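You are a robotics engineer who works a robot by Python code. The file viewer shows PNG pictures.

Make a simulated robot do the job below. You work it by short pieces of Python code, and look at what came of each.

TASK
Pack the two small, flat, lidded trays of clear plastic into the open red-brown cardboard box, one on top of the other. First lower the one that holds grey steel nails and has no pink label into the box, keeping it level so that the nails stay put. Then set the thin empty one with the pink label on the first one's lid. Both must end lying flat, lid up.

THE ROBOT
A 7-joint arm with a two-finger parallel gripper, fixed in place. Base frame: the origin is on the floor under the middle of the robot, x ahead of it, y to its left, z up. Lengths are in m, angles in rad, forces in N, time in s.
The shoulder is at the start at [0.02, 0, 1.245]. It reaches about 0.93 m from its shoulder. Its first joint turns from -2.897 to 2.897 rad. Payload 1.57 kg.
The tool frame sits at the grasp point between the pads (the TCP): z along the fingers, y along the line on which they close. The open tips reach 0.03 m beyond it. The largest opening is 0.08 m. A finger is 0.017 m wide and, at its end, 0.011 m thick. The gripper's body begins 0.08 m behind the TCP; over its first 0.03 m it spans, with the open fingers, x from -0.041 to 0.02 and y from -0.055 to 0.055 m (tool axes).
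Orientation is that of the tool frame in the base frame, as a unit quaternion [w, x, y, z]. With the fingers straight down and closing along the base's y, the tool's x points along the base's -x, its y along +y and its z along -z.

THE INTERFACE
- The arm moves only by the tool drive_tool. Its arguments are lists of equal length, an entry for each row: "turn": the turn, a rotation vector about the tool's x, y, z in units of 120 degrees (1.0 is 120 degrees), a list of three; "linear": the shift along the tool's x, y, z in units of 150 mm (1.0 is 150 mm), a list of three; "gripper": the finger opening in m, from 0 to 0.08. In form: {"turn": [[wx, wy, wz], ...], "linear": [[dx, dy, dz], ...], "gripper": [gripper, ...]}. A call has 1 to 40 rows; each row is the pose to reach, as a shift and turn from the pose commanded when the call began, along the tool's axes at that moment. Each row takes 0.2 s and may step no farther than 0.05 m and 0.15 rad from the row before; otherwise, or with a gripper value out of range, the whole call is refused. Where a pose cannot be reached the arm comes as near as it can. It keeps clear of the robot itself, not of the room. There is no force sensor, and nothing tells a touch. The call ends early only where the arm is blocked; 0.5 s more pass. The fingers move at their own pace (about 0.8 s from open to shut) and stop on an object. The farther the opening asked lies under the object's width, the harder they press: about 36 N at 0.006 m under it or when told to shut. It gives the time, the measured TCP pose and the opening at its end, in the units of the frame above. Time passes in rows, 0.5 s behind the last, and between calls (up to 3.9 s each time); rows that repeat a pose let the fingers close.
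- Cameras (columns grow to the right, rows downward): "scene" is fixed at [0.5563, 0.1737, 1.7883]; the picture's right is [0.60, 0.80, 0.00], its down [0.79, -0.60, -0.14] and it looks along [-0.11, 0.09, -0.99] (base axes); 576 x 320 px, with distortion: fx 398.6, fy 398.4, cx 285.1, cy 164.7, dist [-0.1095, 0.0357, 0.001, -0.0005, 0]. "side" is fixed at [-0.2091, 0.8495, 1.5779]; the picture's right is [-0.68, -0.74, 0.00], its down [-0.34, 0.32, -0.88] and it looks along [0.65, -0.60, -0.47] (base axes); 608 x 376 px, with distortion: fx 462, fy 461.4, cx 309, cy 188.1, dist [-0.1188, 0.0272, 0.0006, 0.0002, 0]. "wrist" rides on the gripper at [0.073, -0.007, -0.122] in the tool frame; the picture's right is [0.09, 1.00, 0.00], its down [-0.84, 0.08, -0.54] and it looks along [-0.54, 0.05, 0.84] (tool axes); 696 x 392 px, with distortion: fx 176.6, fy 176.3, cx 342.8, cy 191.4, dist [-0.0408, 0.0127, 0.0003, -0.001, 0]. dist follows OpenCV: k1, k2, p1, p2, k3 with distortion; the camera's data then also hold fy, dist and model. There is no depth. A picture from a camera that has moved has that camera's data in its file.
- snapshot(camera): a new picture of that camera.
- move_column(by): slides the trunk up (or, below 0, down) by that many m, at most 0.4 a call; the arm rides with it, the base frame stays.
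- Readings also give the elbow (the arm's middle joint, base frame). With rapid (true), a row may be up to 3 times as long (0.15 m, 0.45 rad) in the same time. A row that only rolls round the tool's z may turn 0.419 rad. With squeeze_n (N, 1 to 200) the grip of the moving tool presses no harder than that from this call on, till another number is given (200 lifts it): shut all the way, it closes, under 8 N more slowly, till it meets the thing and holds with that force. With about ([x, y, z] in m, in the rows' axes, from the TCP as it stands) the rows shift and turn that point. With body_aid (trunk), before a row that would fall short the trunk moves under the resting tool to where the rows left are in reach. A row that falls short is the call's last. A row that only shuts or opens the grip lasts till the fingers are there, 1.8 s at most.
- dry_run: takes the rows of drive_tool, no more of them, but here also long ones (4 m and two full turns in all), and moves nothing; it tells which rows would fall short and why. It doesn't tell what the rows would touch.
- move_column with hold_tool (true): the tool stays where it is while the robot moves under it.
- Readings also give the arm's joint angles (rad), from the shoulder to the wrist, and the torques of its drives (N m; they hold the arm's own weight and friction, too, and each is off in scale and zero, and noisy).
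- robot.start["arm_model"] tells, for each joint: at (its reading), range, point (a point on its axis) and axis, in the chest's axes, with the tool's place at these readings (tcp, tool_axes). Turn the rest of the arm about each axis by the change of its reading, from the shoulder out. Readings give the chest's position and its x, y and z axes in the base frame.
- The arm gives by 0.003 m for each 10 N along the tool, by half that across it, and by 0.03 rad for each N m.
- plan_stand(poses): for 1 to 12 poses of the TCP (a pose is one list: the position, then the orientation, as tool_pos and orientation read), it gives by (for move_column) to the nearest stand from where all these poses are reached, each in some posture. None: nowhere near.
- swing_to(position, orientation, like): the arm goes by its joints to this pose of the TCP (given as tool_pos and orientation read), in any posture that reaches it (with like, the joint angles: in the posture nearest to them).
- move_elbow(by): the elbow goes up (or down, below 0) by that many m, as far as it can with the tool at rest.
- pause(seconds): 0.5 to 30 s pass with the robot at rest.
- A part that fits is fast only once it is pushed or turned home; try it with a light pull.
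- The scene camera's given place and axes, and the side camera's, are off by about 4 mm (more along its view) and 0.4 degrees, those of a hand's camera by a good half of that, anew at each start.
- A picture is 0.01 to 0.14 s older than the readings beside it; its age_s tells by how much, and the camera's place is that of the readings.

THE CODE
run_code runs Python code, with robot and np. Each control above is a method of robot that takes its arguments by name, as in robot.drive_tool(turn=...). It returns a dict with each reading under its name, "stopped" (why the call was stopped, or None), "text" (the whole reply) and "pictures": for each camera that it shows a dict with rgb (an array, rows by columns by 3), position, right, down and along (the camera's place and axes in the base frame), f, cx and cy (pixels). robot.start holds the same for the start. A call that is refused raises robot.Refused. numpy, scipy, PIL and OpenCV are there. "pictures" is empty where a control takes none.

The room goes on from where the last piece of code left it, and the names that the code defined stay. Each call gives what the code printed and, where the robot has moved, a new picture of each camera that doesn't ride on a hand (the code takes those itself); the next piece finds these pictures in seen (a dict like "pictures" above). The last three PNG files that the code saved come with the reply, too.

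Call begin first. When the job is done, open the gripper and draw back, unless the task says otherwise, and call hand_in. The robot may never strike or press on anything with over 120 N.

Request:
begin()

```text
The code runs in /workdir/runs/start0.
clock: 0.0
tool_pos: [0.359, 0.3212, 1.2062]
orientation: [0.0, 0.0, 1.0, 0.0]
opening: 0.0801
joint angles: [-0.759, 0.351, 0.0, 1.745, 0.0, 1.045, 0.759]
joint torques: [0.41, -11.03, 0.94, -8.38, 0.18, -0.1, 0.05]
elbow: [0.1292, 0.1092, 1.5698]
trunk travel left (down, up): [-0.425, 0.055]
chest position: [0.0005, 0.0005, 1.2448]
chest axes: [[1.0, 0.0004, 0.0], [-0.0004, 1.0, 0.0], [0.0, 0.0, 1.0]]
at 0 s; pictures: scene, side
```

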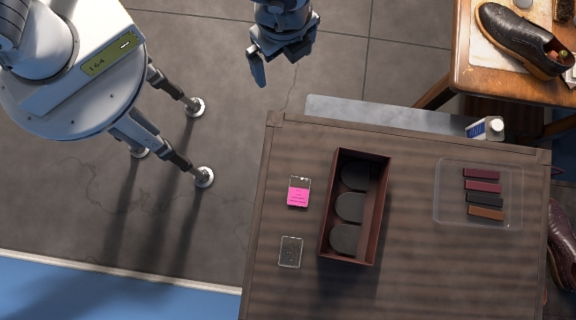

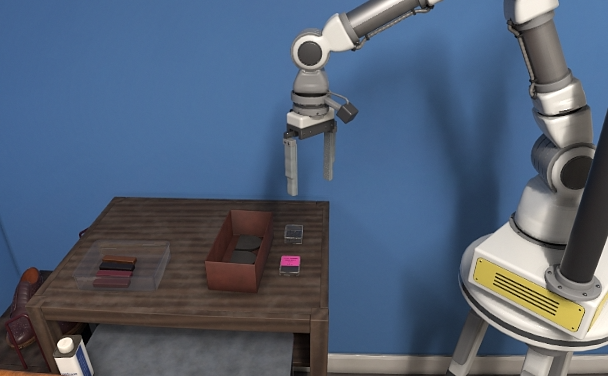

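```python
import numpy as np, cv2
from PIL import Image
s=robot.start
for k,v in s.items():
    if k!='pictures': print(k, v)
for c,p in s['pictures'].items():
    print(c,{k:v for k,v in p.items() if k!='rgb'})
def save(im,name,box=None,sc=1):
    im=Image.fromarray(im)
    if box: im=im.crop(box)
    im=im.resize((int(im.width*sc),int(im.height*sc)),Image.BICUBIC)
    im.save(name)
save(s['pictures']['scene']['rgb'],'a.png',(250,120,430,300),6)
save(s['pictures']['side']['rgb'],'b.png',(180,190,340,310),7)
w=robot.snapshot(camera='wrist')
print(w['text'])
save(w['pictures']['wrist']['rgb'],'c.png',None,2)
```

```text
stopped None
text clock: 0.0
tool_pos: [0.359, 0.3212, 1.2062]
orientation: [0.0, 0.0, 1.0, 0.0]
opening: 0.0801
joint angles: [-0.759, 0.351, 0.0, 1.745, 0.0, 1.045, 0.759]
joint torques: [0.41, -11.03, 0.94, -8.38, 0.18, -0.1, 0.05]
elbow: [0.1292, 0.1092, 1.5698]
trunk travel left (down, up): [-0.425, 0.055]
chest position: [0.0005, 0.0005, 1.2448]
chest axes: [[1.0, 0.0004, 0.0], [-0.0004, 1.0, 0.0], [0.0, 0.0, 1.0]]
clock 0.0
tool_pos [0.359, 0.3212, 1.2062]
orientation [0.0, 0.0, 1.0, 0.0]
opening 0.0801
joint angles [-0.759, 0.351, 0.0, 1.745, 0.0, 1.045, 0.759]
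joint torques [0.41, -11.03, 0.94, -8.38, 0.18, -0.1, 0.05]
elbow [0.1292, 0.1092, 1.5698]
trunk travel left (down, up) [-0.425, 0.055]
chest position [0.0005, 0.0005, 1.2448]
chest axes [[1.0, 0.0004, 0.0], [-0.0004, 1.0, 0.0], [0.0, 0.0, 1.0]]
arm_model {'at': [-0.75992, 0.35151, 0.00035, 1.74533, -0.00017, 1.04493, 0.76009], 'range': [[-2.86234, 2.86234], [-1.46608, 2.05949], [-2.56563, 2.56563], [0.03491, 2.56563], [-2.86234, 2.86234], [-2.00713, 2.00713], [-3.00197, 3.00197]], 'point': [[0.02, 0.0, -0.14], [0.02, 0.0, 0.0], [0.047, 0.0256, 0.1014], [0.1331, 0.1075, 0.3262], [0.2137, 0.1842, 0.3012], [0.3586, 0.322, 0.1851], [0.3586, 0.322, 0.1151]], 'axis': [[0.0, 0.0, -1.0], [-0.6889, 0.7249, 0.0], [0.2496, 0.2372, 0.9389], [-0.6892, 0.7246, 0.0001], [0.6266, 0.596, -0.5021], [-0.6892, 0.7246, 0.0], [-0.0001, -0.0001, -1.0]], 'slides': [False, False, False, False, False, False, False], 'tcp': [0.3586, 0.322, -0.0399], 'tool_axes': [[-1.0, -0.0004, 0.0001], [-0.0004, 1.0, -0.0001], [-0.0001, -0.0001, -1.0]]}
scene {'position': array([0.5563, 0.1737, 1.7883]), 'right': array([0.6044, 0.7966, 0.    ]), 'down': array([ 0.7885, -0.5983, -0.1426]), 'along': array([-0.1136,  0.0862, -0.9898]), 'f': 398.6, 'cx': 285.1, 'cy': 164.7, 'fy': 398.4, 'dist': array([-0.1095,  0.0357,  0.001 , -0.0005,  0.    ]), 'model': 'radial', 'age_s': 0.024}
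wrist {'position': array([0.2854, 0.3152, 1.3276]), 'right': array([-0.0928,  0.9957, -0.0015]), 'down': array([0.837 , 0.0789, 0.5415]), 'along': array([ 0.5393,  0.049 , -0.8407]), 'f': 176.6, 'cx': 342.8, 'cy': 191.4, 'fy': 176.3, 'dist': array([-0.0408,  0.0127,  0.0003, -0.001 ,  0.    ]), 'model': 'radial', 'age_s': 0.045}
side {'position': array([-0.2091,  0.8495,  1.5779]), 'right': array([-0.6777, -0.7354,  0.    ]), 'down': array([-0.3445,  0.3174, -0.8835]), 'along': array([ 0.6497, -0.5987, -0.4684]), 'f': 462.0, 'cx': 309.0, 'cy': 188.1, 'fy': 461.4, 'dist': array([-0.1188,  0.0272,  0.0006,  0.0002,  0.    ]), 'model': 'radial', 'age_s': 0.027}
taken
at 0 s; pictures: a.png, b.png, c.png
```

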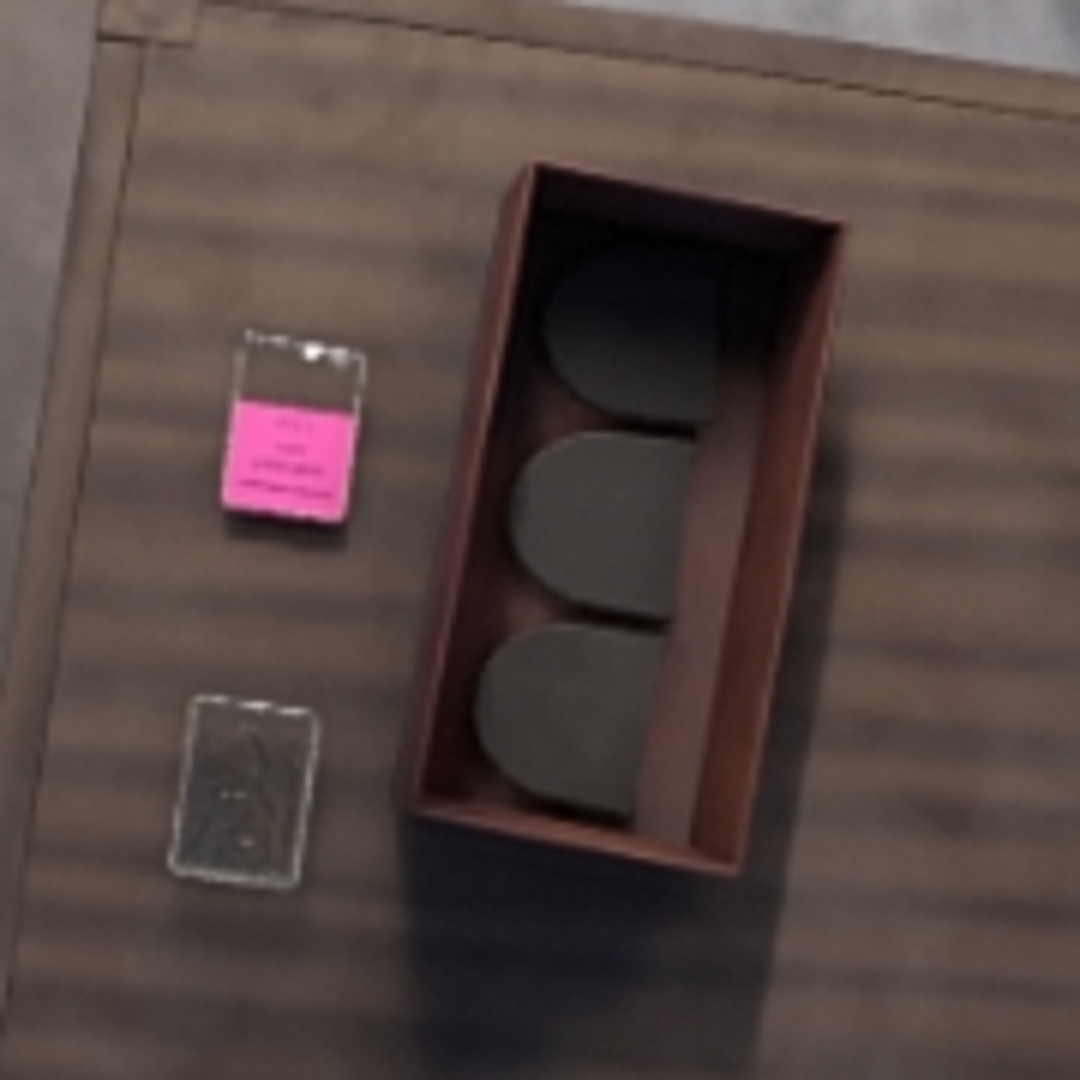

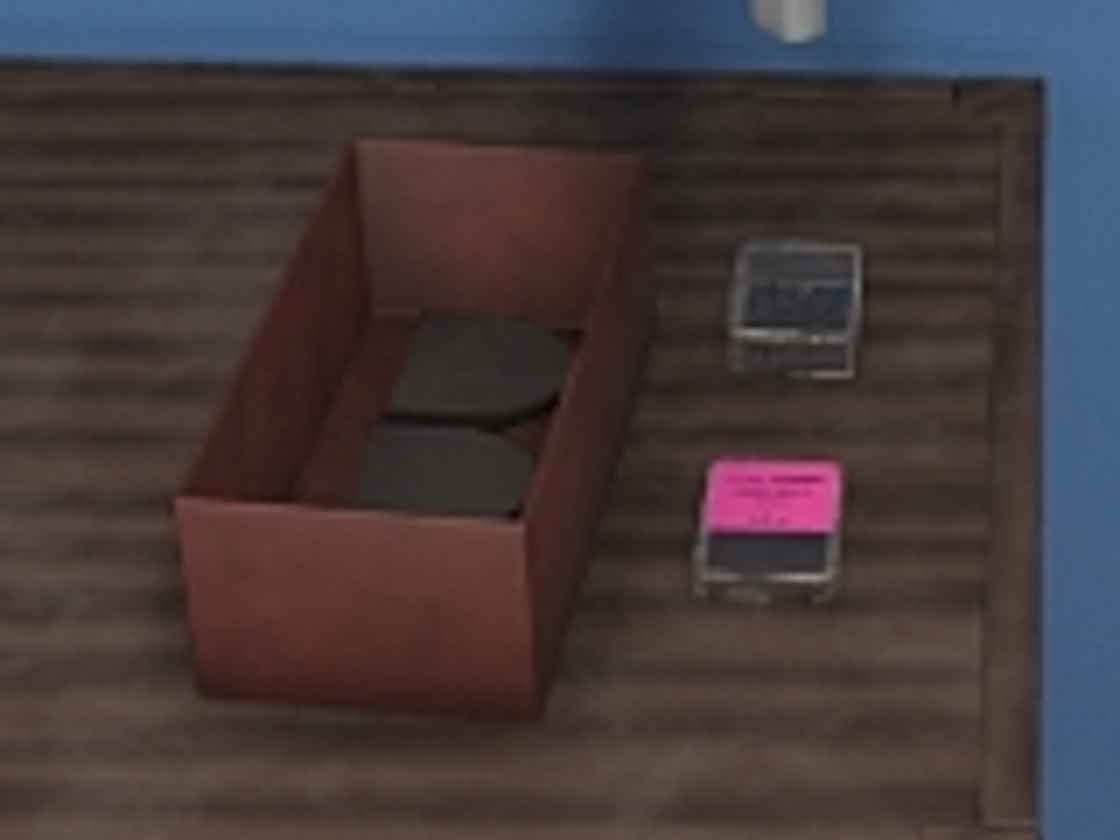

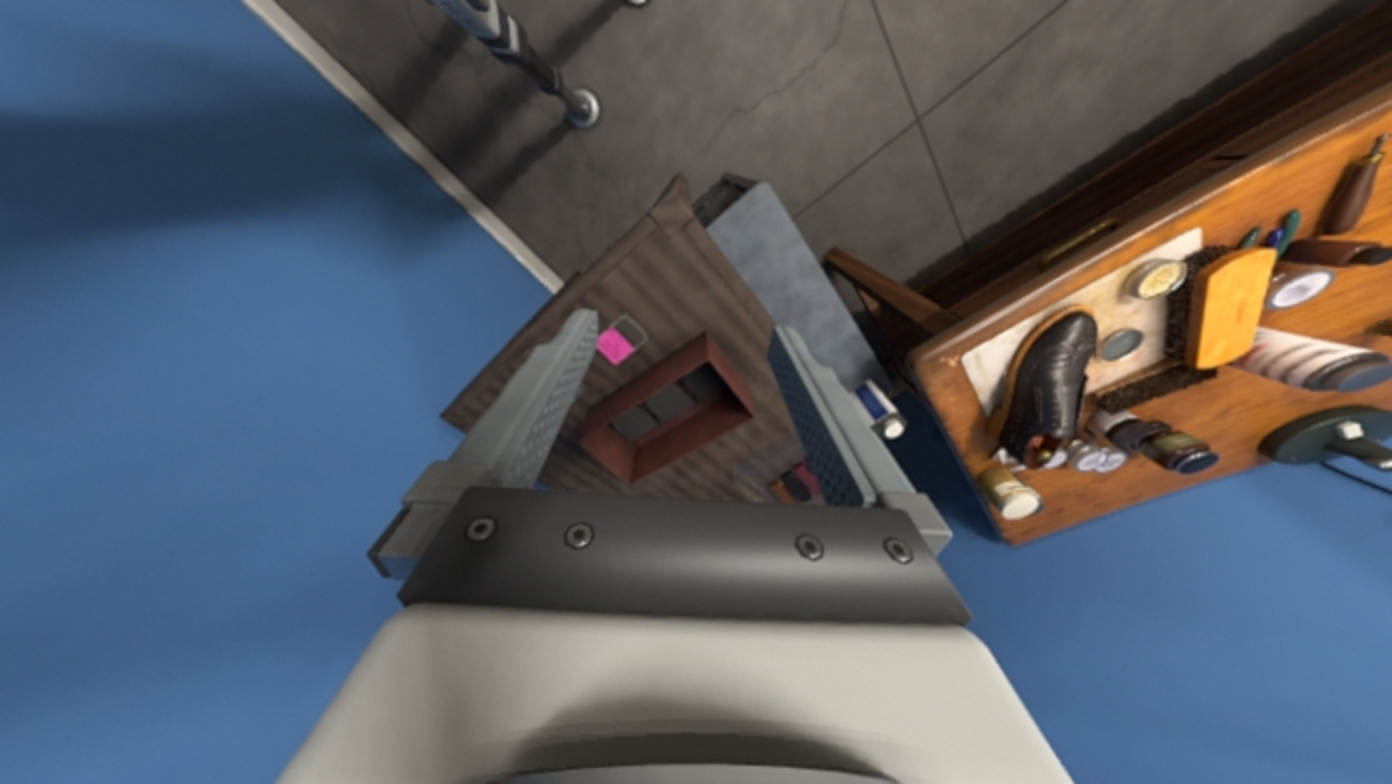

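```python
from scipy.spatial.transform import Rotation as Rot
def Kd(p):
    return np.array([[p['f'],0,p['cx']],[0,p.get('fy',p['f']),p['cy']],[0,0,1.]]), np.array(p['dist'],float)
def Rc(p):
    return np.array([p['right'],p['down'],p['along']]).T
def ray(p,uv):
    K,d=Kd(p)
    n=cv2.undistortPointsIter(np.array([[uv]],float),K,d,None,None,(3,100,1e-9))[0,0]
    v=Rc(p)@np.array([n[0],n[1],1]); return np.array(p['position']),v/np.linalg.norm(v)
def onz(p,uv,z):
    o,v=ray(p,uv); return o+v*(z-o[2])/v[2]
def proj(p,X):
    K,d=Kd(p); X=np.atleast_2d(np.array(X,float))
    Xc=(X-np.array(p['position']))@Rc(p)
    return cv2.projectPoints(Xc,np.zeros(3),np.zeros(3),K,d)[0][:,0]
def tri(*obs):
    A=np.zeros((3,3));b=np.zeros(3);rs=[]
    for p,uv in obs:
        o,v=ray(p,uv);M=np.eye(3)-np.outer(v,v);A+=M;b+=M@o;rs.append((o,M))
    X=np.linalg.solve(A,b)
    return X,[round(float(np.linalg.norm(M@(X-o))),4) for o,M in rs]
S0=s['pictures']['scene'];D0=s['pictures']['side']
sc=lambda x,y:(250+(x+.5)/6-.5,120+(y+.5)/6-.5)
sd=lambda x,y:(180+(x+.5)/7-.5,190+(y+.5)/7-.5)
np.set_printoptions(precision=4,suppress=True)
pairs={'rim near-robot near-side':((533,163),(526,520)),
'rim far near-side':((848,228),(177,497)),
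'rim near farside':((415,808),(645,157)),
'rim far farside':((740,872),(355,142)),
'pink bl':((222,510),(842,461)),'pink br':((346,524),(711,460)),
'pink tl':((238,400),(836,534)),'pink tr':((357,414),(703,531)),
'nail tl':((193,697),(855,338)),'nail tr':((320,712),(735,333)),'nail bl':((170,873),(860,248)),'nail br':((297,887),(745,243)),
'heel3 corner':((635,820),(425,313)),'heel3 c2':((667,634),(385,410)),
}
for k,(a,b) in pairs.items(): print(k,tri((S0,sc(*a)),(D0,sd(*b))))
print('table corner',tri((S0,(267,111)),(D0,(328,309))))
```

```text
rim near-robot near-side (array([0.4975, 0.3659, 0.9324]), [0.0009, 0.0009])
rim far near-side (array([0.5863, 0.4438, 0.9313]), [0.001, 0.001])
rim near farside (array([0.6545, 0.1903, 0.9304]), [0.0013, 0.0013])
rim far farside (array([0.7422, 0.2675, 0.9298]), [0.0005, 0.0005])
pink bl (array([0.5272, 0.2017, 0.859 ]), [0.0013, 0.0013])
pink br (array([0.5607, 0.2369, 0.8587]), [0.0016, 0.0016])
pink tl (array([0.4966, 0.2323, 0.8581]), [0.0009, 0.0009])
pink tr (array([0.5295, 0.2665, 0.8585]), [0.0017, 0.0017])
nail tl (array([0.5776, 0.1498, 0.8654]), [0.0014, 0.0014])
nail tr (array([0.6107, 0.1842, 0.867 ]), [0.0006, 0.0006])
nail bl (array([0.6255, 0.1033, 0.8646]), [0.002, 0.002])
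nail br (array([0.6581, 0.138 , 0.8666]), [0.0014, 0.0014])
heel3 corner (array([0.7183, 0.2562, 0.8556]), [0.0013, 0.0013])
heel3 c2 (array([0.6694, 0.3095, 0.8591]), [0.0011, 0.0011])
table corner (array([0.3238, 0.2988, 0.8715]), [0.0021, 0.0021])
at 0 s; pictures: none, as the robot has not moved
```

```python
def Rdown(adeg):
    a=np.radians(adeg); y=np.array([np.cos(a),np.sin(a),0]); z=np.array([0,0,-1.]); return np.array([np.cross(y,z),y,z]).T
def q_of(R):
    q=Rot.from_matrix(R).as_quat(); return [q[3],q[0],q[1],q[2]]
def R_of(q): return Rot.from_quat([q[1],q[2],q[3],q[0]]).as_matrix()
for nm,uv in {'pad1':(635,335),'pad2':(603,523),'pad3':(568,718)}.items(): print(nm,onz(S0,sc(*uv),0.857))
for P in [[0.618,0.144,0.88],[0.615,0.31,0.89],[0.615,0.31,1.02],[0.57,0.365,0.89],[0.67,0.255,0.89]]:
    print(P,robot.plan_stand(poses=[P+q_of(Rdown(45))])['text'])
print(robot.plan_stand(poses=[P+q_of(Rdown(45)) for P in [[0.618,0.144,0.875],[0.615,0.31,0.885],[0.615,0.31,1.0],[0.618,0.144,1.0],[0.53,0.235,0.875]]])['text'])
```

```text
pad1 [0.5701 0.3716 0.857 ]
pad2 [0.6201 0.3157 0.857 ]
pad3 [0.6708 0.2585 0.857 ]
[0.618, 0.144, 0.88] by: -0.1
[0.615, 0.31, 0.89] by: None
[0.615, 0.31, 1.02] by: None
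[0.57, 0.365, 0.89] by: -0.1
[0.67, 0.255, 0.89] by: None
by: None
at 0 s; pictures: scene, side
```

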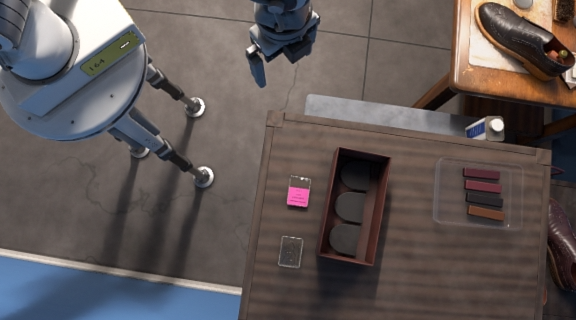

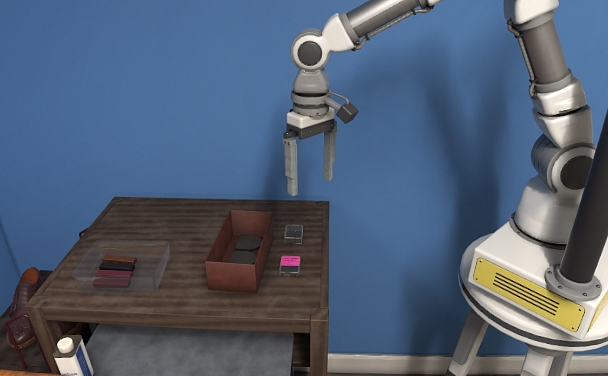

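```python
st={'r':robot.start,'grip':0.08}
def pose():
    r=st['r']; return np.array(r['tool_pos'],float),R_of(r['orientation'])
def rows_to(P,R,step=0.02,astep=0.08,hold=1,smooth=True):
    p0,R0=pose()
    d=R0.T@(np.array(P,float)-p0); w=Rot.from_matrix(R0.T@R).as_rotvec()
    k=1.5 if smooth else 1
    n=int(max(1,np.ceil(k*np.linalg.norm(d)/step),np.ceil(k*np.linalg.norm(w)/astep)))
    n=min(n,40-hold)
    t=np.arange(1,n+1)/n
    if smooth: t=3*t**2-2*t**3
    t=list(t)+[1]*hold
    return [list(w*x/np.radians(120)) for x in t],[list(d*x/0.15) for x in t]
def show(r):
    R=R_of(r['orientation'])
    print('t',r['clock'],'pos',r['tool_pos'],'z',R[:,2],'yaw',round(np.degrees(np.arctan2(R[1,1],R[0,1])),2),'yz',round(R[2,1],4),'open',r['opening'],'stopped',r['stopped'])
    print('   q',r['joint angles'],'tau',r['joint torques'],'chest',r['chest position'])
def goto(P,R,grip=None,step=0.02,astep=0.08,hold=1,smooth=True,**kw):
    if grip is not None: st['grip']=grip
    tu,li=rows_to(P,R,step,astep,hold,smooth)
    r=robot.drive_tool(turn=tu,linear=li,gripper=[st['grip']]*len(tu),**kw)
    st['r']=r; show(r); return r
def dry(P,R):
    tu,li=rows_to(P,R,0.03,0.1,0,False)
    return robot.dry_run(turn=tu,linear=li,gripper=[st['grip']]*len(tu))['text']
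def Rlean(adeg,lean):
    # fingers lean toward tool -x (away from the camera) by lean deg
    return Rdown(adeg)@Rot.from_euler('y',-lean,degrees=True).as_matrix()
def snap(c='wrist'):
    return robot.snapshot(camera=c)['pictures'][c]
r=robot.move_column(by=-0.10); st['r']=r; show(r)
print(dry([0.60,0.16,1.0],Rdown(46)))
print(Rlean(131,10))
```

```text
t 1.8 pos [0.3585, 0.3213, 1.1048] z [ 0.  0. -1.] yaw 90.0 yz 0.0 open 0.0801 stopped None
   q [-0.759, 0.351, 0.002, 1.745, -0.002, 1.045, 0.761] tau [0.28, -10.66, 1.12, -7.93, 0.18, -0.18, 0.05] chest [0.0006, 0.0005, 1.1456]
every row is in reach
[[-0.7432 -0.6561  0.1311]
 [-0.6461  0.7547  0.1139]
 [-0.1736  0.     -0.9848]]
at 2 s; pictures: scene, side
```

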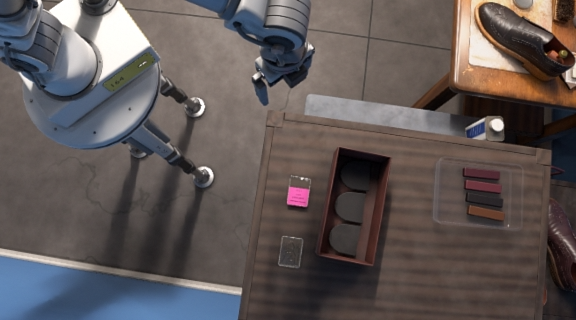

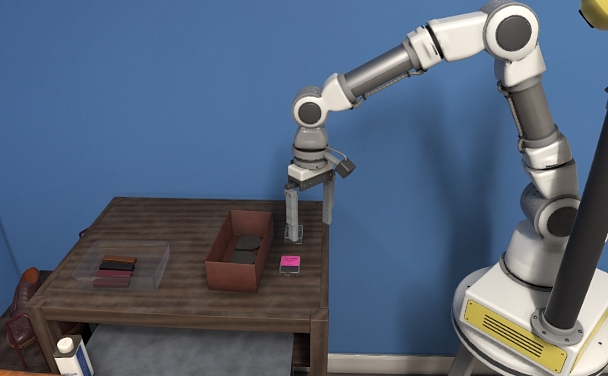

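```python
for P,R,nm in [([0.62,0.316,1.0],Rdown(46),'46'),([0.62,0.316,0.89],Rdown(46),'46'),([0.62,0.316,1.0],Rlean(131,8),'131 l8'),([0.62,0.316,0.89],Rlean(131,8),'131 l8'),([0.57,0.371,1.0],Rdown(41),'p1'),([0.57,0.371,0.89],Rdown(41),'p1')]:
    print(P,nm,dry(P,R))
```

```text
[0.62, 0.316, 1.0] 46 every row is in reach
[0.62, 0.316, 0.89] 46 every row is in reach
[0.62, 0.316, 1.0] 131 l8 every row is in reach
[0.62, 0.316, 0.89] 131 l8 every row is in reach
[0.57, 0.371, 1.0] p1 every row is in reach
[0.57, 0.371, 0.89] p1 every row is in reach
at 2 s; pictures: scene, side
```

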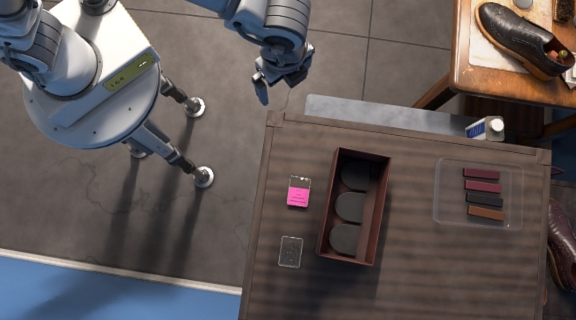

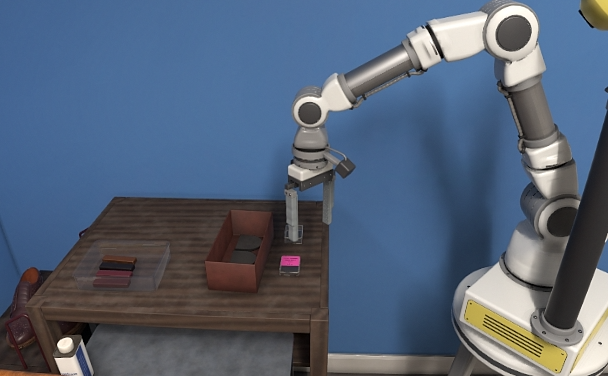

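```python
goto([0.55,0.32,1.06],Rdown(60),step=0.03)
goto([0.61,0.325,1.0],Rdown(41.3),step=0.03)
W1=snap(); save(W1['rgb'],'a.png',(150,0,550,280),3.5)
```

```text
t 4.2 pos [0.5499, 0.3204, 1.0601] z [-0.0009  0.0044 -1.    ] yaw 59.87 yz 0.0033 open 0.0801 stopped None
   q [-0.604, 0.82, -0.12, 1.093, 0.099, 1.232, 1.014] tau [0.34, -17.19, 0.61, -8.38, 0.21, -0.19, 0.0] chest [0.0005, 0.0004, 1.1456]
t 6.1 pos [0.6102, 0.3251, 1.0003] z [ 0.0047 -0.0043 -1.    ] yaw 41.59 yz 0.0006 open 0.0801 stopped None
   q [-0.567, 1.1, -0.176, 0.737, 0.155, 1.312, 1.293] tau [-0.06, -19.62, 0.33, -8.6, 0.17, -0.18, -0.01] chest [0.0007, 0.0006, 1.1456]
at 6 s; pictures: scene, side, a.png
```

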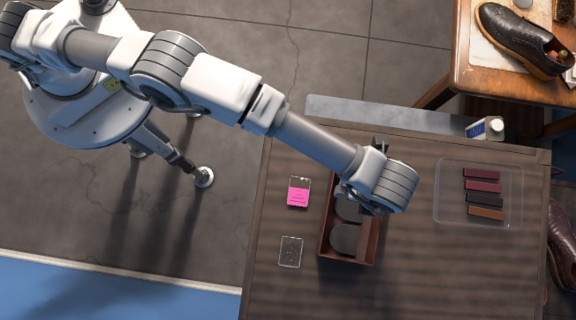

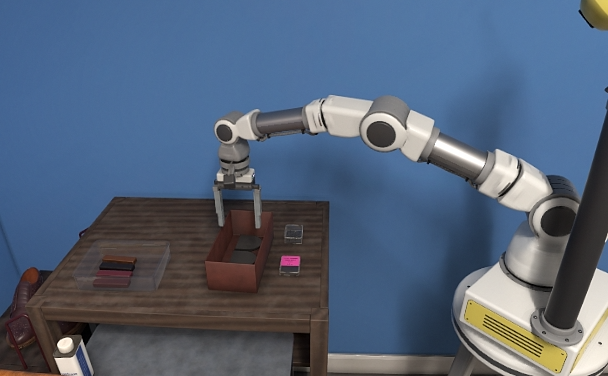

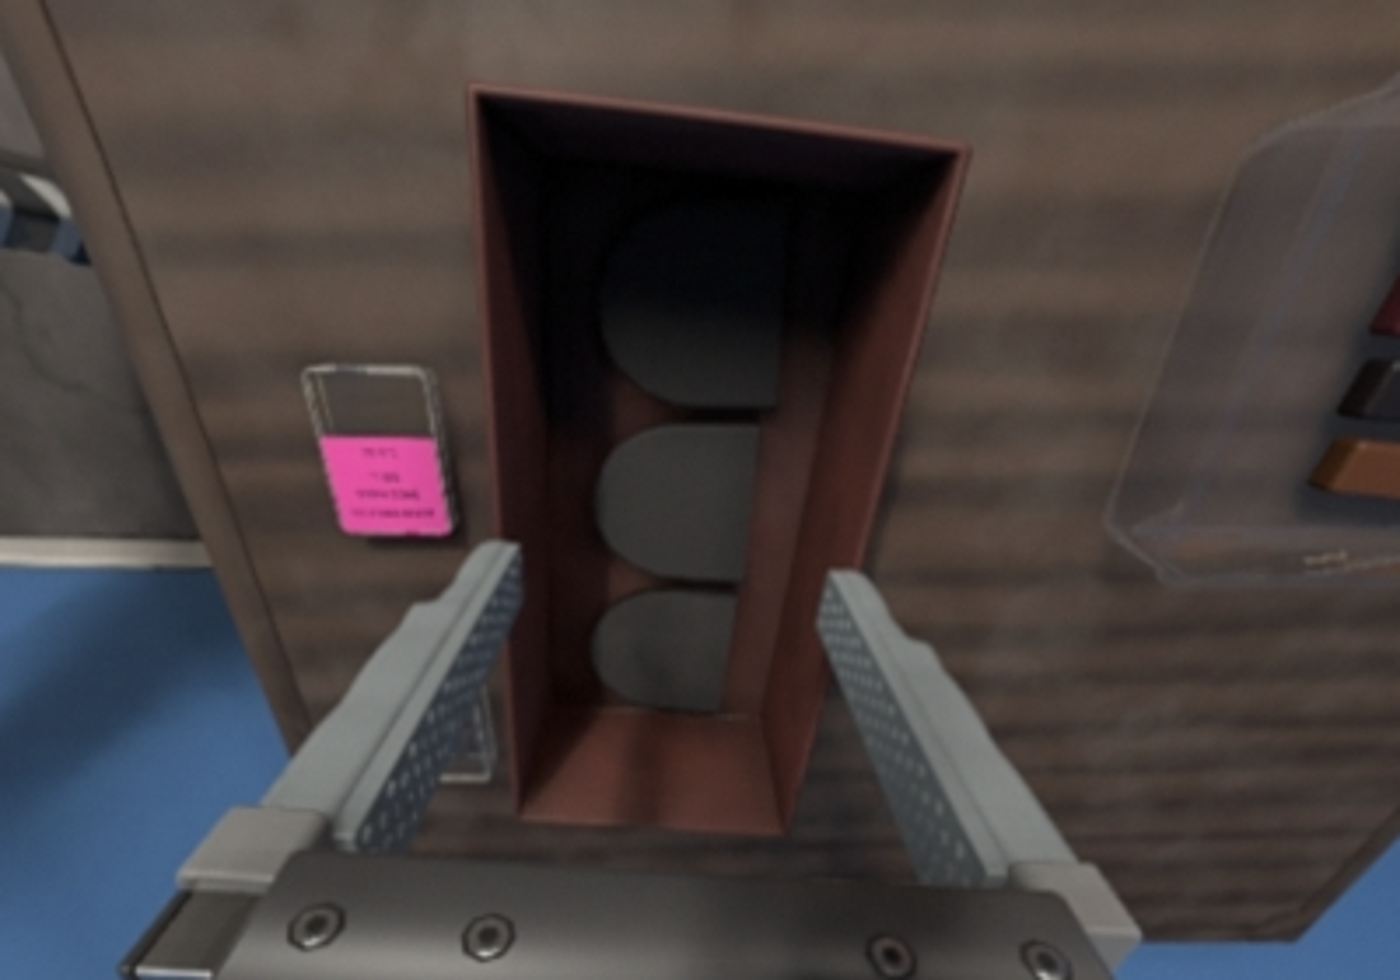

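```python
Ds=snap('side'); save(Ds['rgb'],'c.png',(190,140,320,300),7)
goto([0.665,0.262,0.99],Rdown(41.3),step=0.03)
W2=snap(); save(W2['rgb'],'a.png',(150,0,550,280),3.5)
goto([0.635,0.128,0.99],Rdown(46),step=0.03)
goto([0.635,0.128,0.94],Rdown(46),step=0.03)
W3=snap(); save(W3['rgb'],'b.png',(150,0,550,280),3.5)
```

```text
t 7.5 pos [0.6642, 0.2631, 0.9903] z [ 0.0008  0.0018 -1.    ] yaw 41.07 yz 0.0018 open 0.0801 stopped None
   q [-0.419, 1.276, -0.168, 0.405, 0.164, 1.464, 1.204] tau [-0.06, -20.28, 0.32, -8.52, 0.11, -0.2, 0.06] chest [0.0005, 0.0005, 1.1456]
t 9.3 pos [0.6355, 0.1266, 0.9899] z [-0.0019  0.0007 -1.    ] yaw 46.06 yz -0.0007 open 0.0801 stopped None
   q [-0.283, 0.932, -0.159, 1.101, 0.143, 1.121, 0.89] tau [-0.18, -17.5, 0.03, -8.85, 0.12, 0.0, 0.1] chest [0.0006, 0.0005, 1.1456]
t 10.3 pos [0.6348, 0.1267, 0.9394] z [-0.0033 -0.003  -1.    ] yaw 46.1 yz -0.0045 open 0.0801 stopped None
   q [-0.281, 1.004, -0.152, 1.119, 0.15, 1.033, 0.888] tau [0.64, -18.38, 0.33, -8.39, 0.22, -0.09, 0.02] chest [0.0007, 0.0005, 1.1456]
at 10 s; pictures: scene, side, c.png, a.png, b.png
```

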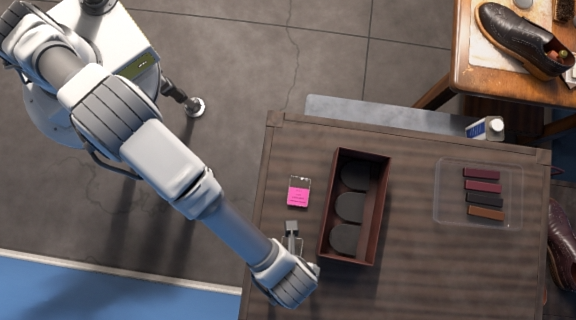

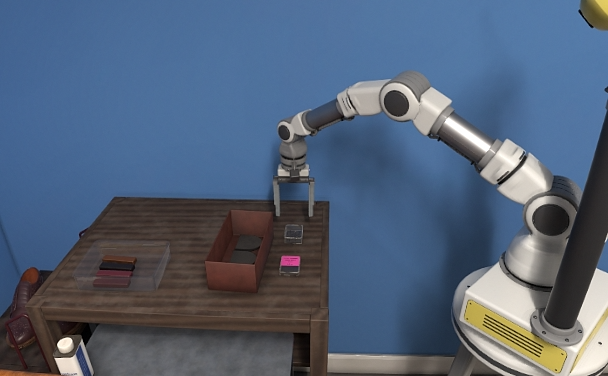

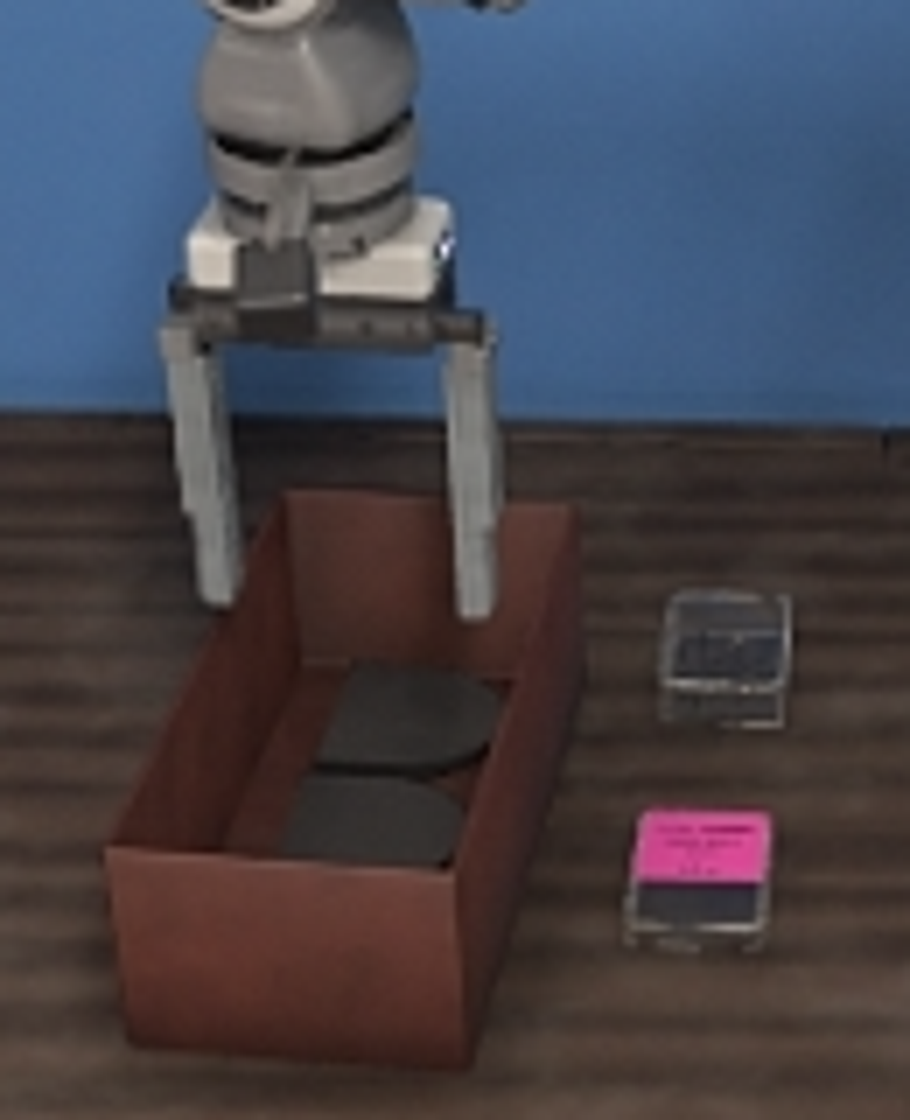

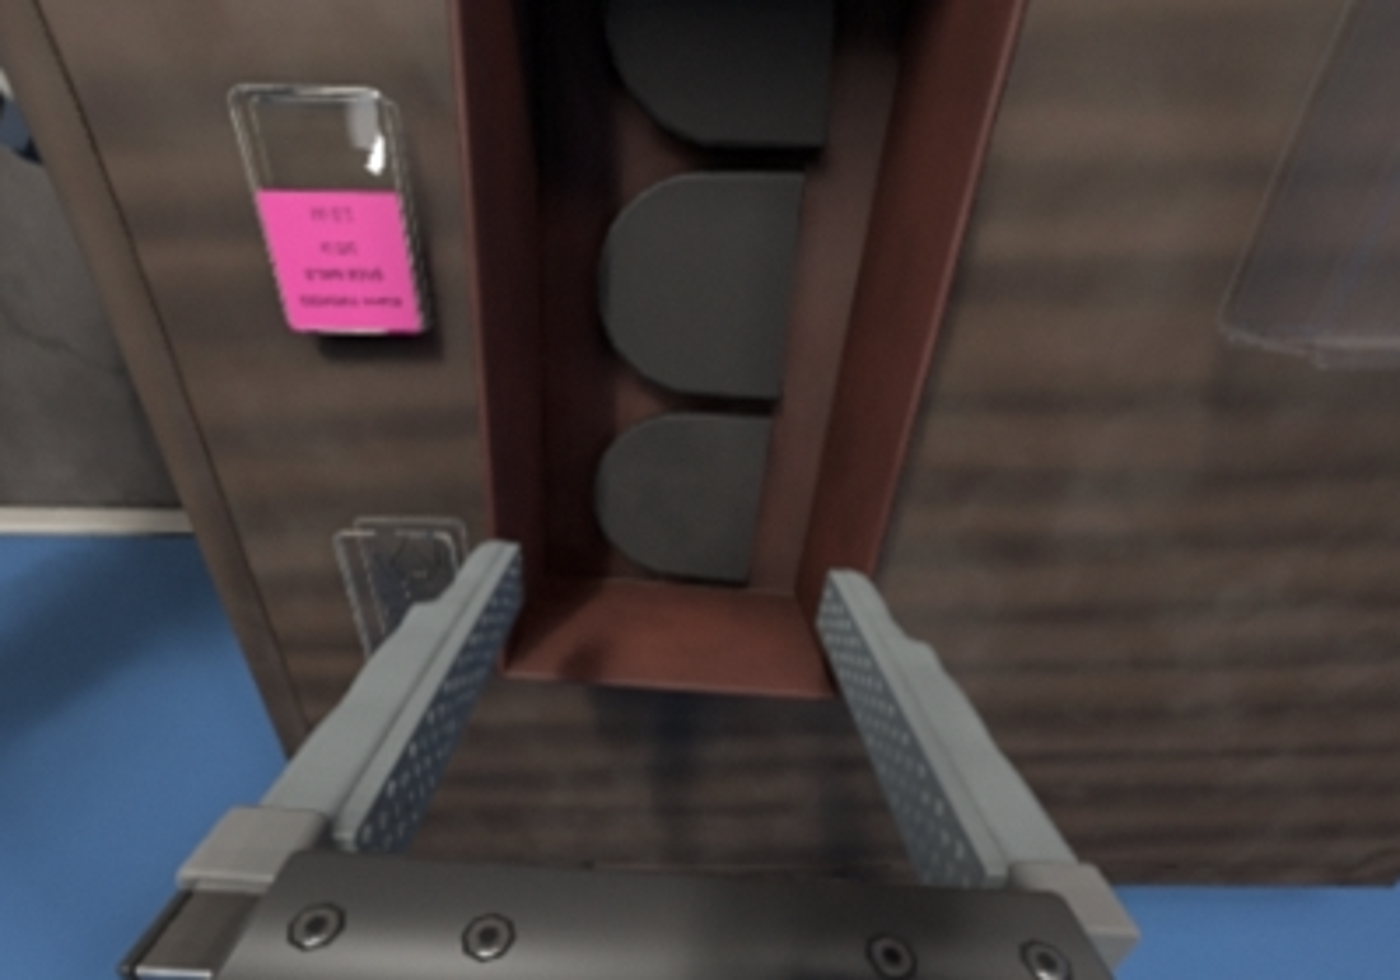

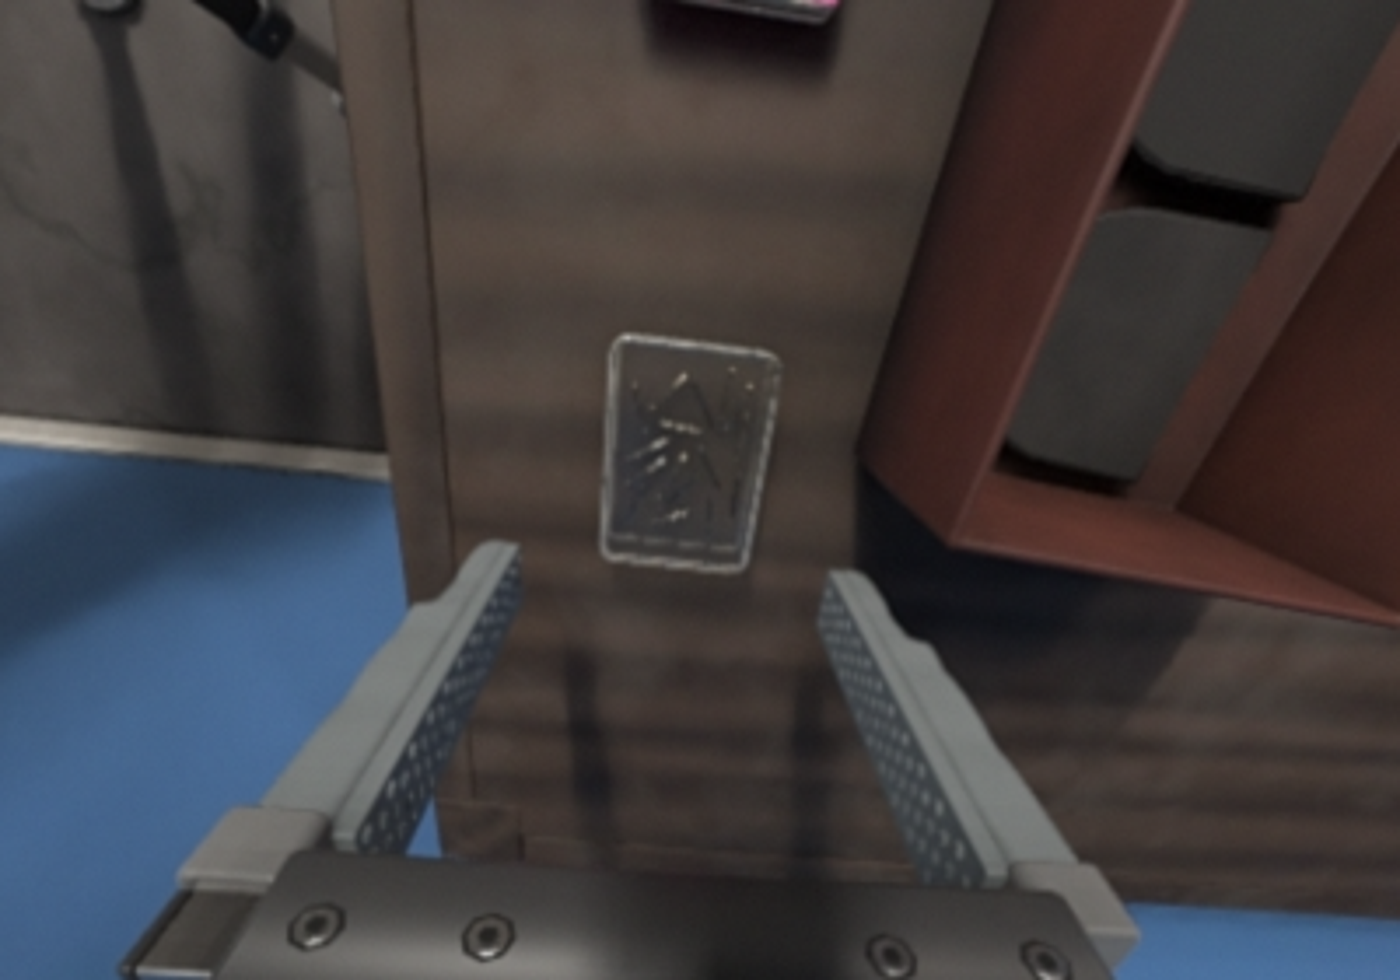

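```python
wc=lambda x,y:(150+(x+.5)/3.5-.5,0+(y+.5)/3.5-.5)
print('pad2 near corner',tri((W1,wc(760,425)),(W2,wc(806,173))))
print('pad2 far corner',tri((W1,wc(742,580)),(W2,wc(779,398)),(W3,wc(1303,199))))
print('pad3 near corner',tri((W1,wc(739,592)),(W2,wc(773,417)),(W3,wc(1273,230))))
print('pad3 far corner',tri((W1,wc(720,711)),(W2,wc(748,581)),(W3,wc(1140,479))))
print('rim near far',tri((W1,wc(516,822)),(W2,wc(503,676)),(W3,wc(951,546))))
print('pink label L',tri((W1,wc(320,436)),(W2,wc(256,190))))
print('pink label R',tri((W1,wc(436,437)),(W2,wc(399,193))))
print('pink far L',tri((W1,wc(342,533)),(W2,wc(291,331))))
print('pink far R',tri((W1,wc(451,536)),(W2,wc(421,334))))
print('nail near L',tri((W2,wc(335,533)),(W3,wc(614,335))))
goto([0.635,0.128,0.99],Rdown(46),grip=0.064,step=0.03)
goto([0.575,0.185,0.97],Rdown(46),step=0.03)
W4=snap(); save(W4['rgb'],'a.png',(150,0,550,280),3.5)
```

```text
pad2 near corner (array([0.6183, 0.3637, 0.8597]), [0.0005, 0.0005])
pad2 far corner (array([0.6659, 0.3142, 0.8609]), [0.0008, 0.0004, 0.0004])
pad3 near corner (array([0.6702, 0.3084, 0.8583]), [0.0002, 0.0005, 0.0003])
pad3 far corner (array([0.7153, 0.2571, 0.8612]), [0.0003, 0.0007, 0.0004])
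rim near far (array([0.6543, 0.1885, 0.9353]), [0.0009, 0.0009, 0.0006])
pink label L (array([0.4975, 0.2308, 0.8612]), [0.0001, 0.0001])
pink label R (array([0.5303, 0.2638, 0.8592]), [0.0002, 0.0002])
pink far L (array([0.5261, 0.2013, 0.8623]), [0.0005, 0.0005])
pink far R (array([0.5601, 0.2348, 0.8623]), [0.0001, 0.0001])
nail near L (array([0.5784, 0.1509, 0.871 ]), [0.0005, 0.0005])
t 11.4 pos [0.6355, 0.1291, 0.9902] z [-0.0026 -0.0011 -1.    ] yaw 46.1 yz -0.0026 open 0.0642 stopped None
   q [-0.286, 0.934, -0.159, 1.094, 0.141, 1.124, 0.895] tau [0.81, -17.17, 0.19, -8.54, 0.19, -0.03, 0.04] chest [0.0005, 0.0005, 1.1455]
t 12.8 pos [0.5753, 0.1844, 0.9695] z [ 0.0019 -0.0008 -1.    ] yaw 45.69 yz 0.0008 open 0.0642 stopped None
   q [-0.419, 0.833, -0.159, 1.361, 0.141, 0.96, 1.004] tau [-0.11, -15.99, -0.06, -7.71, 0.25, -0.15, 0.05] chest [0.0006, 0.0004, 1.1456]
at 13 s; pictures: scene, side, a.png
```

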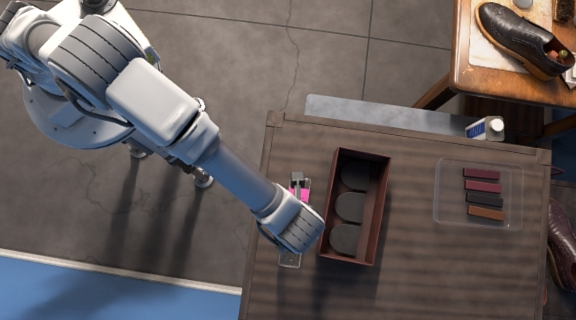

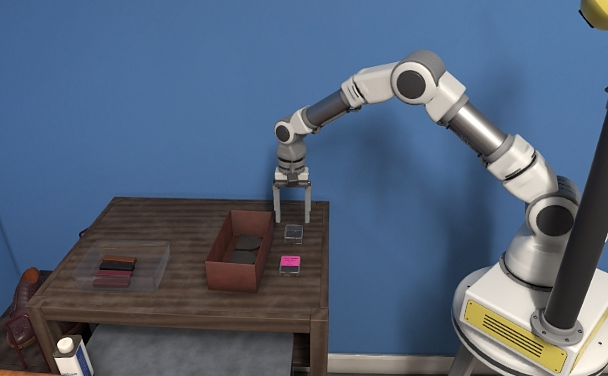

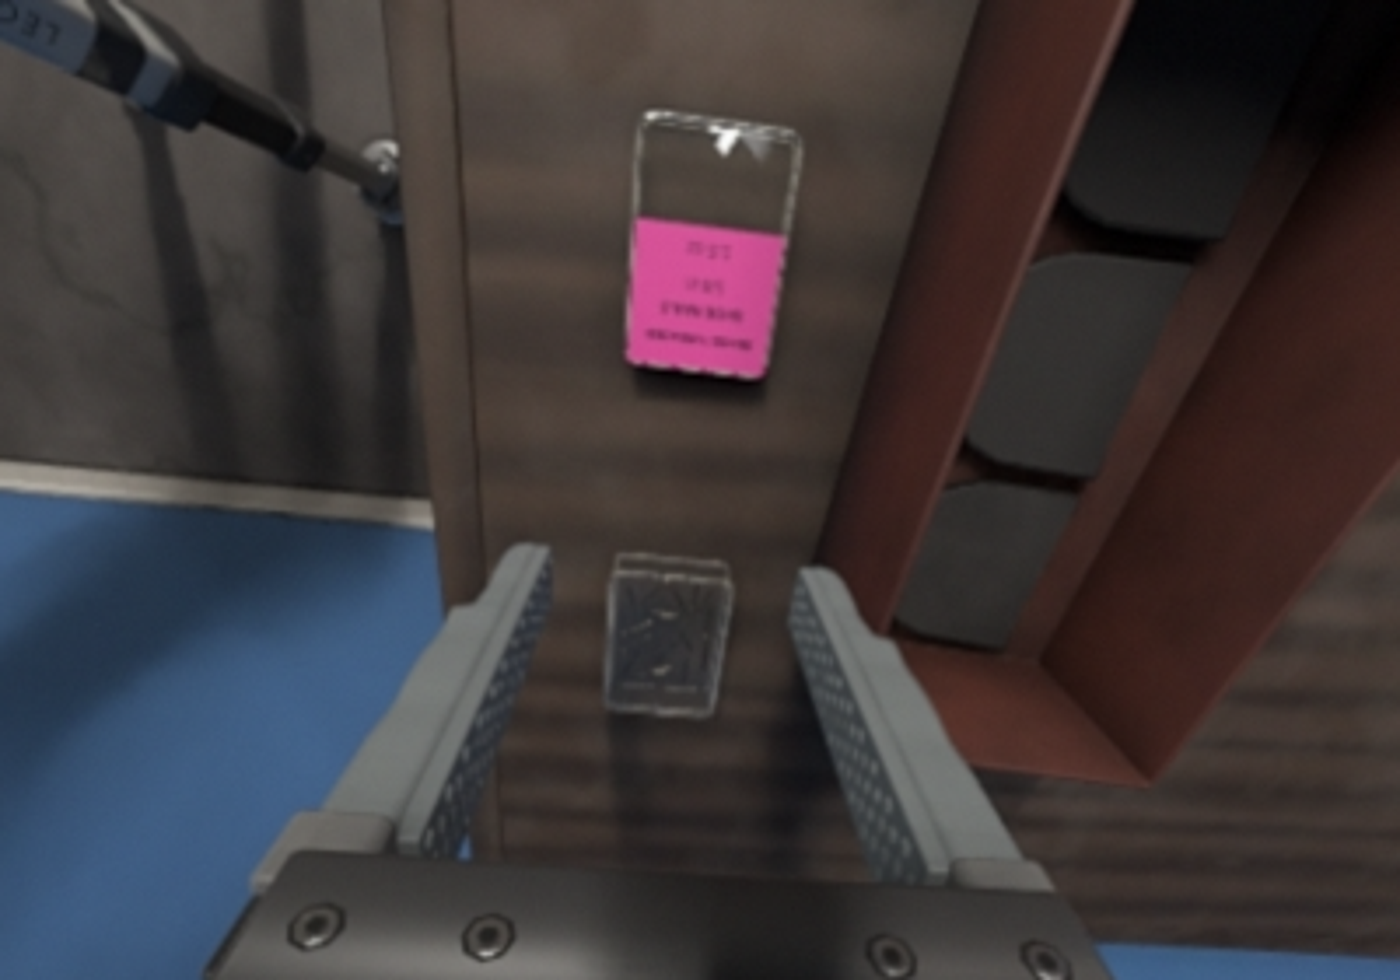

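```python
def ortho(p,c,adeg,z,hw,hh,res=0.00025):
    a=np.radians(adeg); u=np.array([np.cos(a),np.sin(a),0]); v=np.array([np.sin(a),-np.cos(a),0])
    xs=np.arange(-hw,hw+1e-9,res); ys=np.arange(-hh,hh+1e-9,res)
    X,Y=np.meshgrid(xs,ys)
    P=np.array([c[0],c[1],z])+X[...,None]*u+Y[...,None]*v
    uv=proj(p,P.reshape(-1,3)).reshape(X.shape+(2,)).astype(np.float32)
    return cv2.remap(p['rgb'],uv[...,0],uv[...,1],cv2.INTER_CUBIC)
def grid(im,res,stepm=0.01):
    im=im.copy(); h,w=im.shape[:2]; cx,cy=(w-1)//2,(h-1)//2; s_=stepm/res
    for i in range(-30,31):
        for j in range(-30,31):
            x=int(round(cx+i*s_));y=int(round(cy+j*s_))
            if 0<=x<w and 0<=y<h: cv2.circle(im,(x,y),3 if (i==0 and j==0) else 1,(0,255,0),-1)
    return im
def hp(im,s1=2,s2=20):
    g=im.astype(np.float32).mean(2); return cv2.GaussianBlur(g,(0,0),s1)-cv2.GaussianBlur(g,(0,0),s2)
def ncc(a,b):
    a=a-a.mean();b=b-b.mean();return float((a*b).sum()/np.sqrt((a*a).sum()*(b*b).sum()))
for nm,c,hw,hh,A,B in [('mid',(0.555,0.18),0.05,0.018,W3,W4),('mid',(0.555,0.18),0.05,0.018,W2,W4),('left',(0.53,0.15),0.015,0.05,W3,W4),('left',(0.48,0.195),0.015,0.05,W1,W4),('left',(0.48,0.195),0.015,0.05,W2,W4),('left',(0.48,0.195),0.015,0.05,W1,W2)]:
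    zs=np.arange(0.835,0.862,0.001)
    sc_=[ncc(hp(ortho(A,c,45,z,hw,hh,0.0005)),hp(ortho(B,c,45,z,hw,hh,0.0005))) for z in zs]
    print(nm,zs[np.argmax(sc_)],max(sc_))
for k,(a,b) in {'TL':((614,335),(611,569)),'TR':((780,354),(735,577)),'BL':((600,560),(605,711)),'BR':((746,574),(714,718))}.items():
    print(k,tri((W3,wc(*a)),(W4,wc(*b))))
for k,(a,b,c) in {'labelL':((320,436),(256,190),(637,218)),'labelR':((436,437),(399,193),(785,235))}.items():
    print(k,tri((W1,wc(*a)),(W2,wc(*b)),(W4,wc(*c))))
ims=[grid(ortho(p,(0.618,0.144),46,0.869,0.04,0.05,0.0002),0.0002) for p in (W3,W4,S0)]
ims2=[grid(ortho(p,(0.5195,0.2275),46,0.861,0.04,0.05,0.0002),0.0002) for p in (W2,W4,S0)]
save(np.vstack([np.hstack(ims),np.hstack(ims2)]),'a.png')
```

```text
mid 0.848 0.9108560085296631
mid 0.848 0.973365068435669
left 0.847 0.09467381238937378
left 0.852 0.9685006141662598
left 0.846 0.9643509984016418
left 0.849 0.9901196956634521
TL (array([0.5777, 0.1504, 0.8675]), [0.0004, 0.0004])
TR (array([0.6117, 0.1847, 0.8642]), [0.0006, 0.0006])
BL (array([0.624 , 0.1046, 0.8734]), [0.0002, 0.0002])
BR (array([0.6587, 0.1384, 0.8708]), [0.0003, 0.0003])
labelL (array([0.4981, 0.2319, 0.8633]), [0.0003, 0.0005, 0.0003])
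labelR (array([0.5304, 0.2646, 0.861 ]), [0.0003, 0.0007, 0.0007])
at 13 s; pictures: a.png
```

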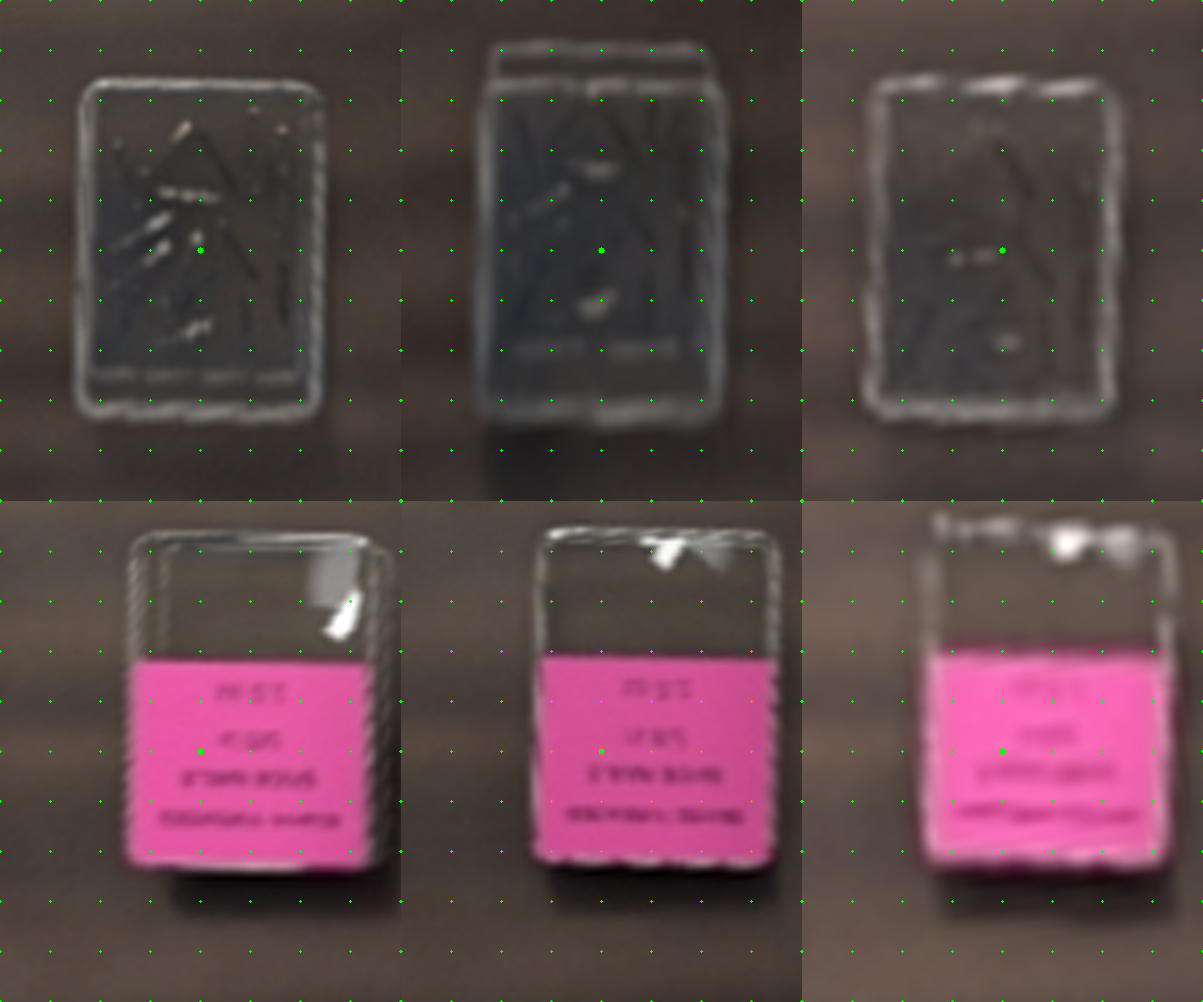

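```python
def overlay(p,pts,box,scl,lines=None):
    im=Image.fromarray(p['rgb']).crop(box); im=np.array(im.resize((int(im.width*scl),int(im.height*scl)),Image.BICUBIC))
    uv=proj(p,pts); uv=(uv-np.array(box[:2])+.5)*scl-.5
    for x,y in uv: cv2.circle(im,(int(round(x)),int(round(y))),2,(0,255,0),-1)
    return im
def tips(op=None):
    P,R=pose(); op=op or st['r']['opening']
    return np.array([P+R@np.array([x,sg*(op/2+t),0.03]) for sg in(-1,1) for x in(-0.0085,0.0085) for t in(0,0.011)])
save(overlay(W4,tips(),(270,140,420,220),9),'a.png')
D4=snap('side')
save(overlay(D4,tips(),(260,170,330,280),10),'b.png')
```

```text
at 13 s; pictures: a.png, b.png
```

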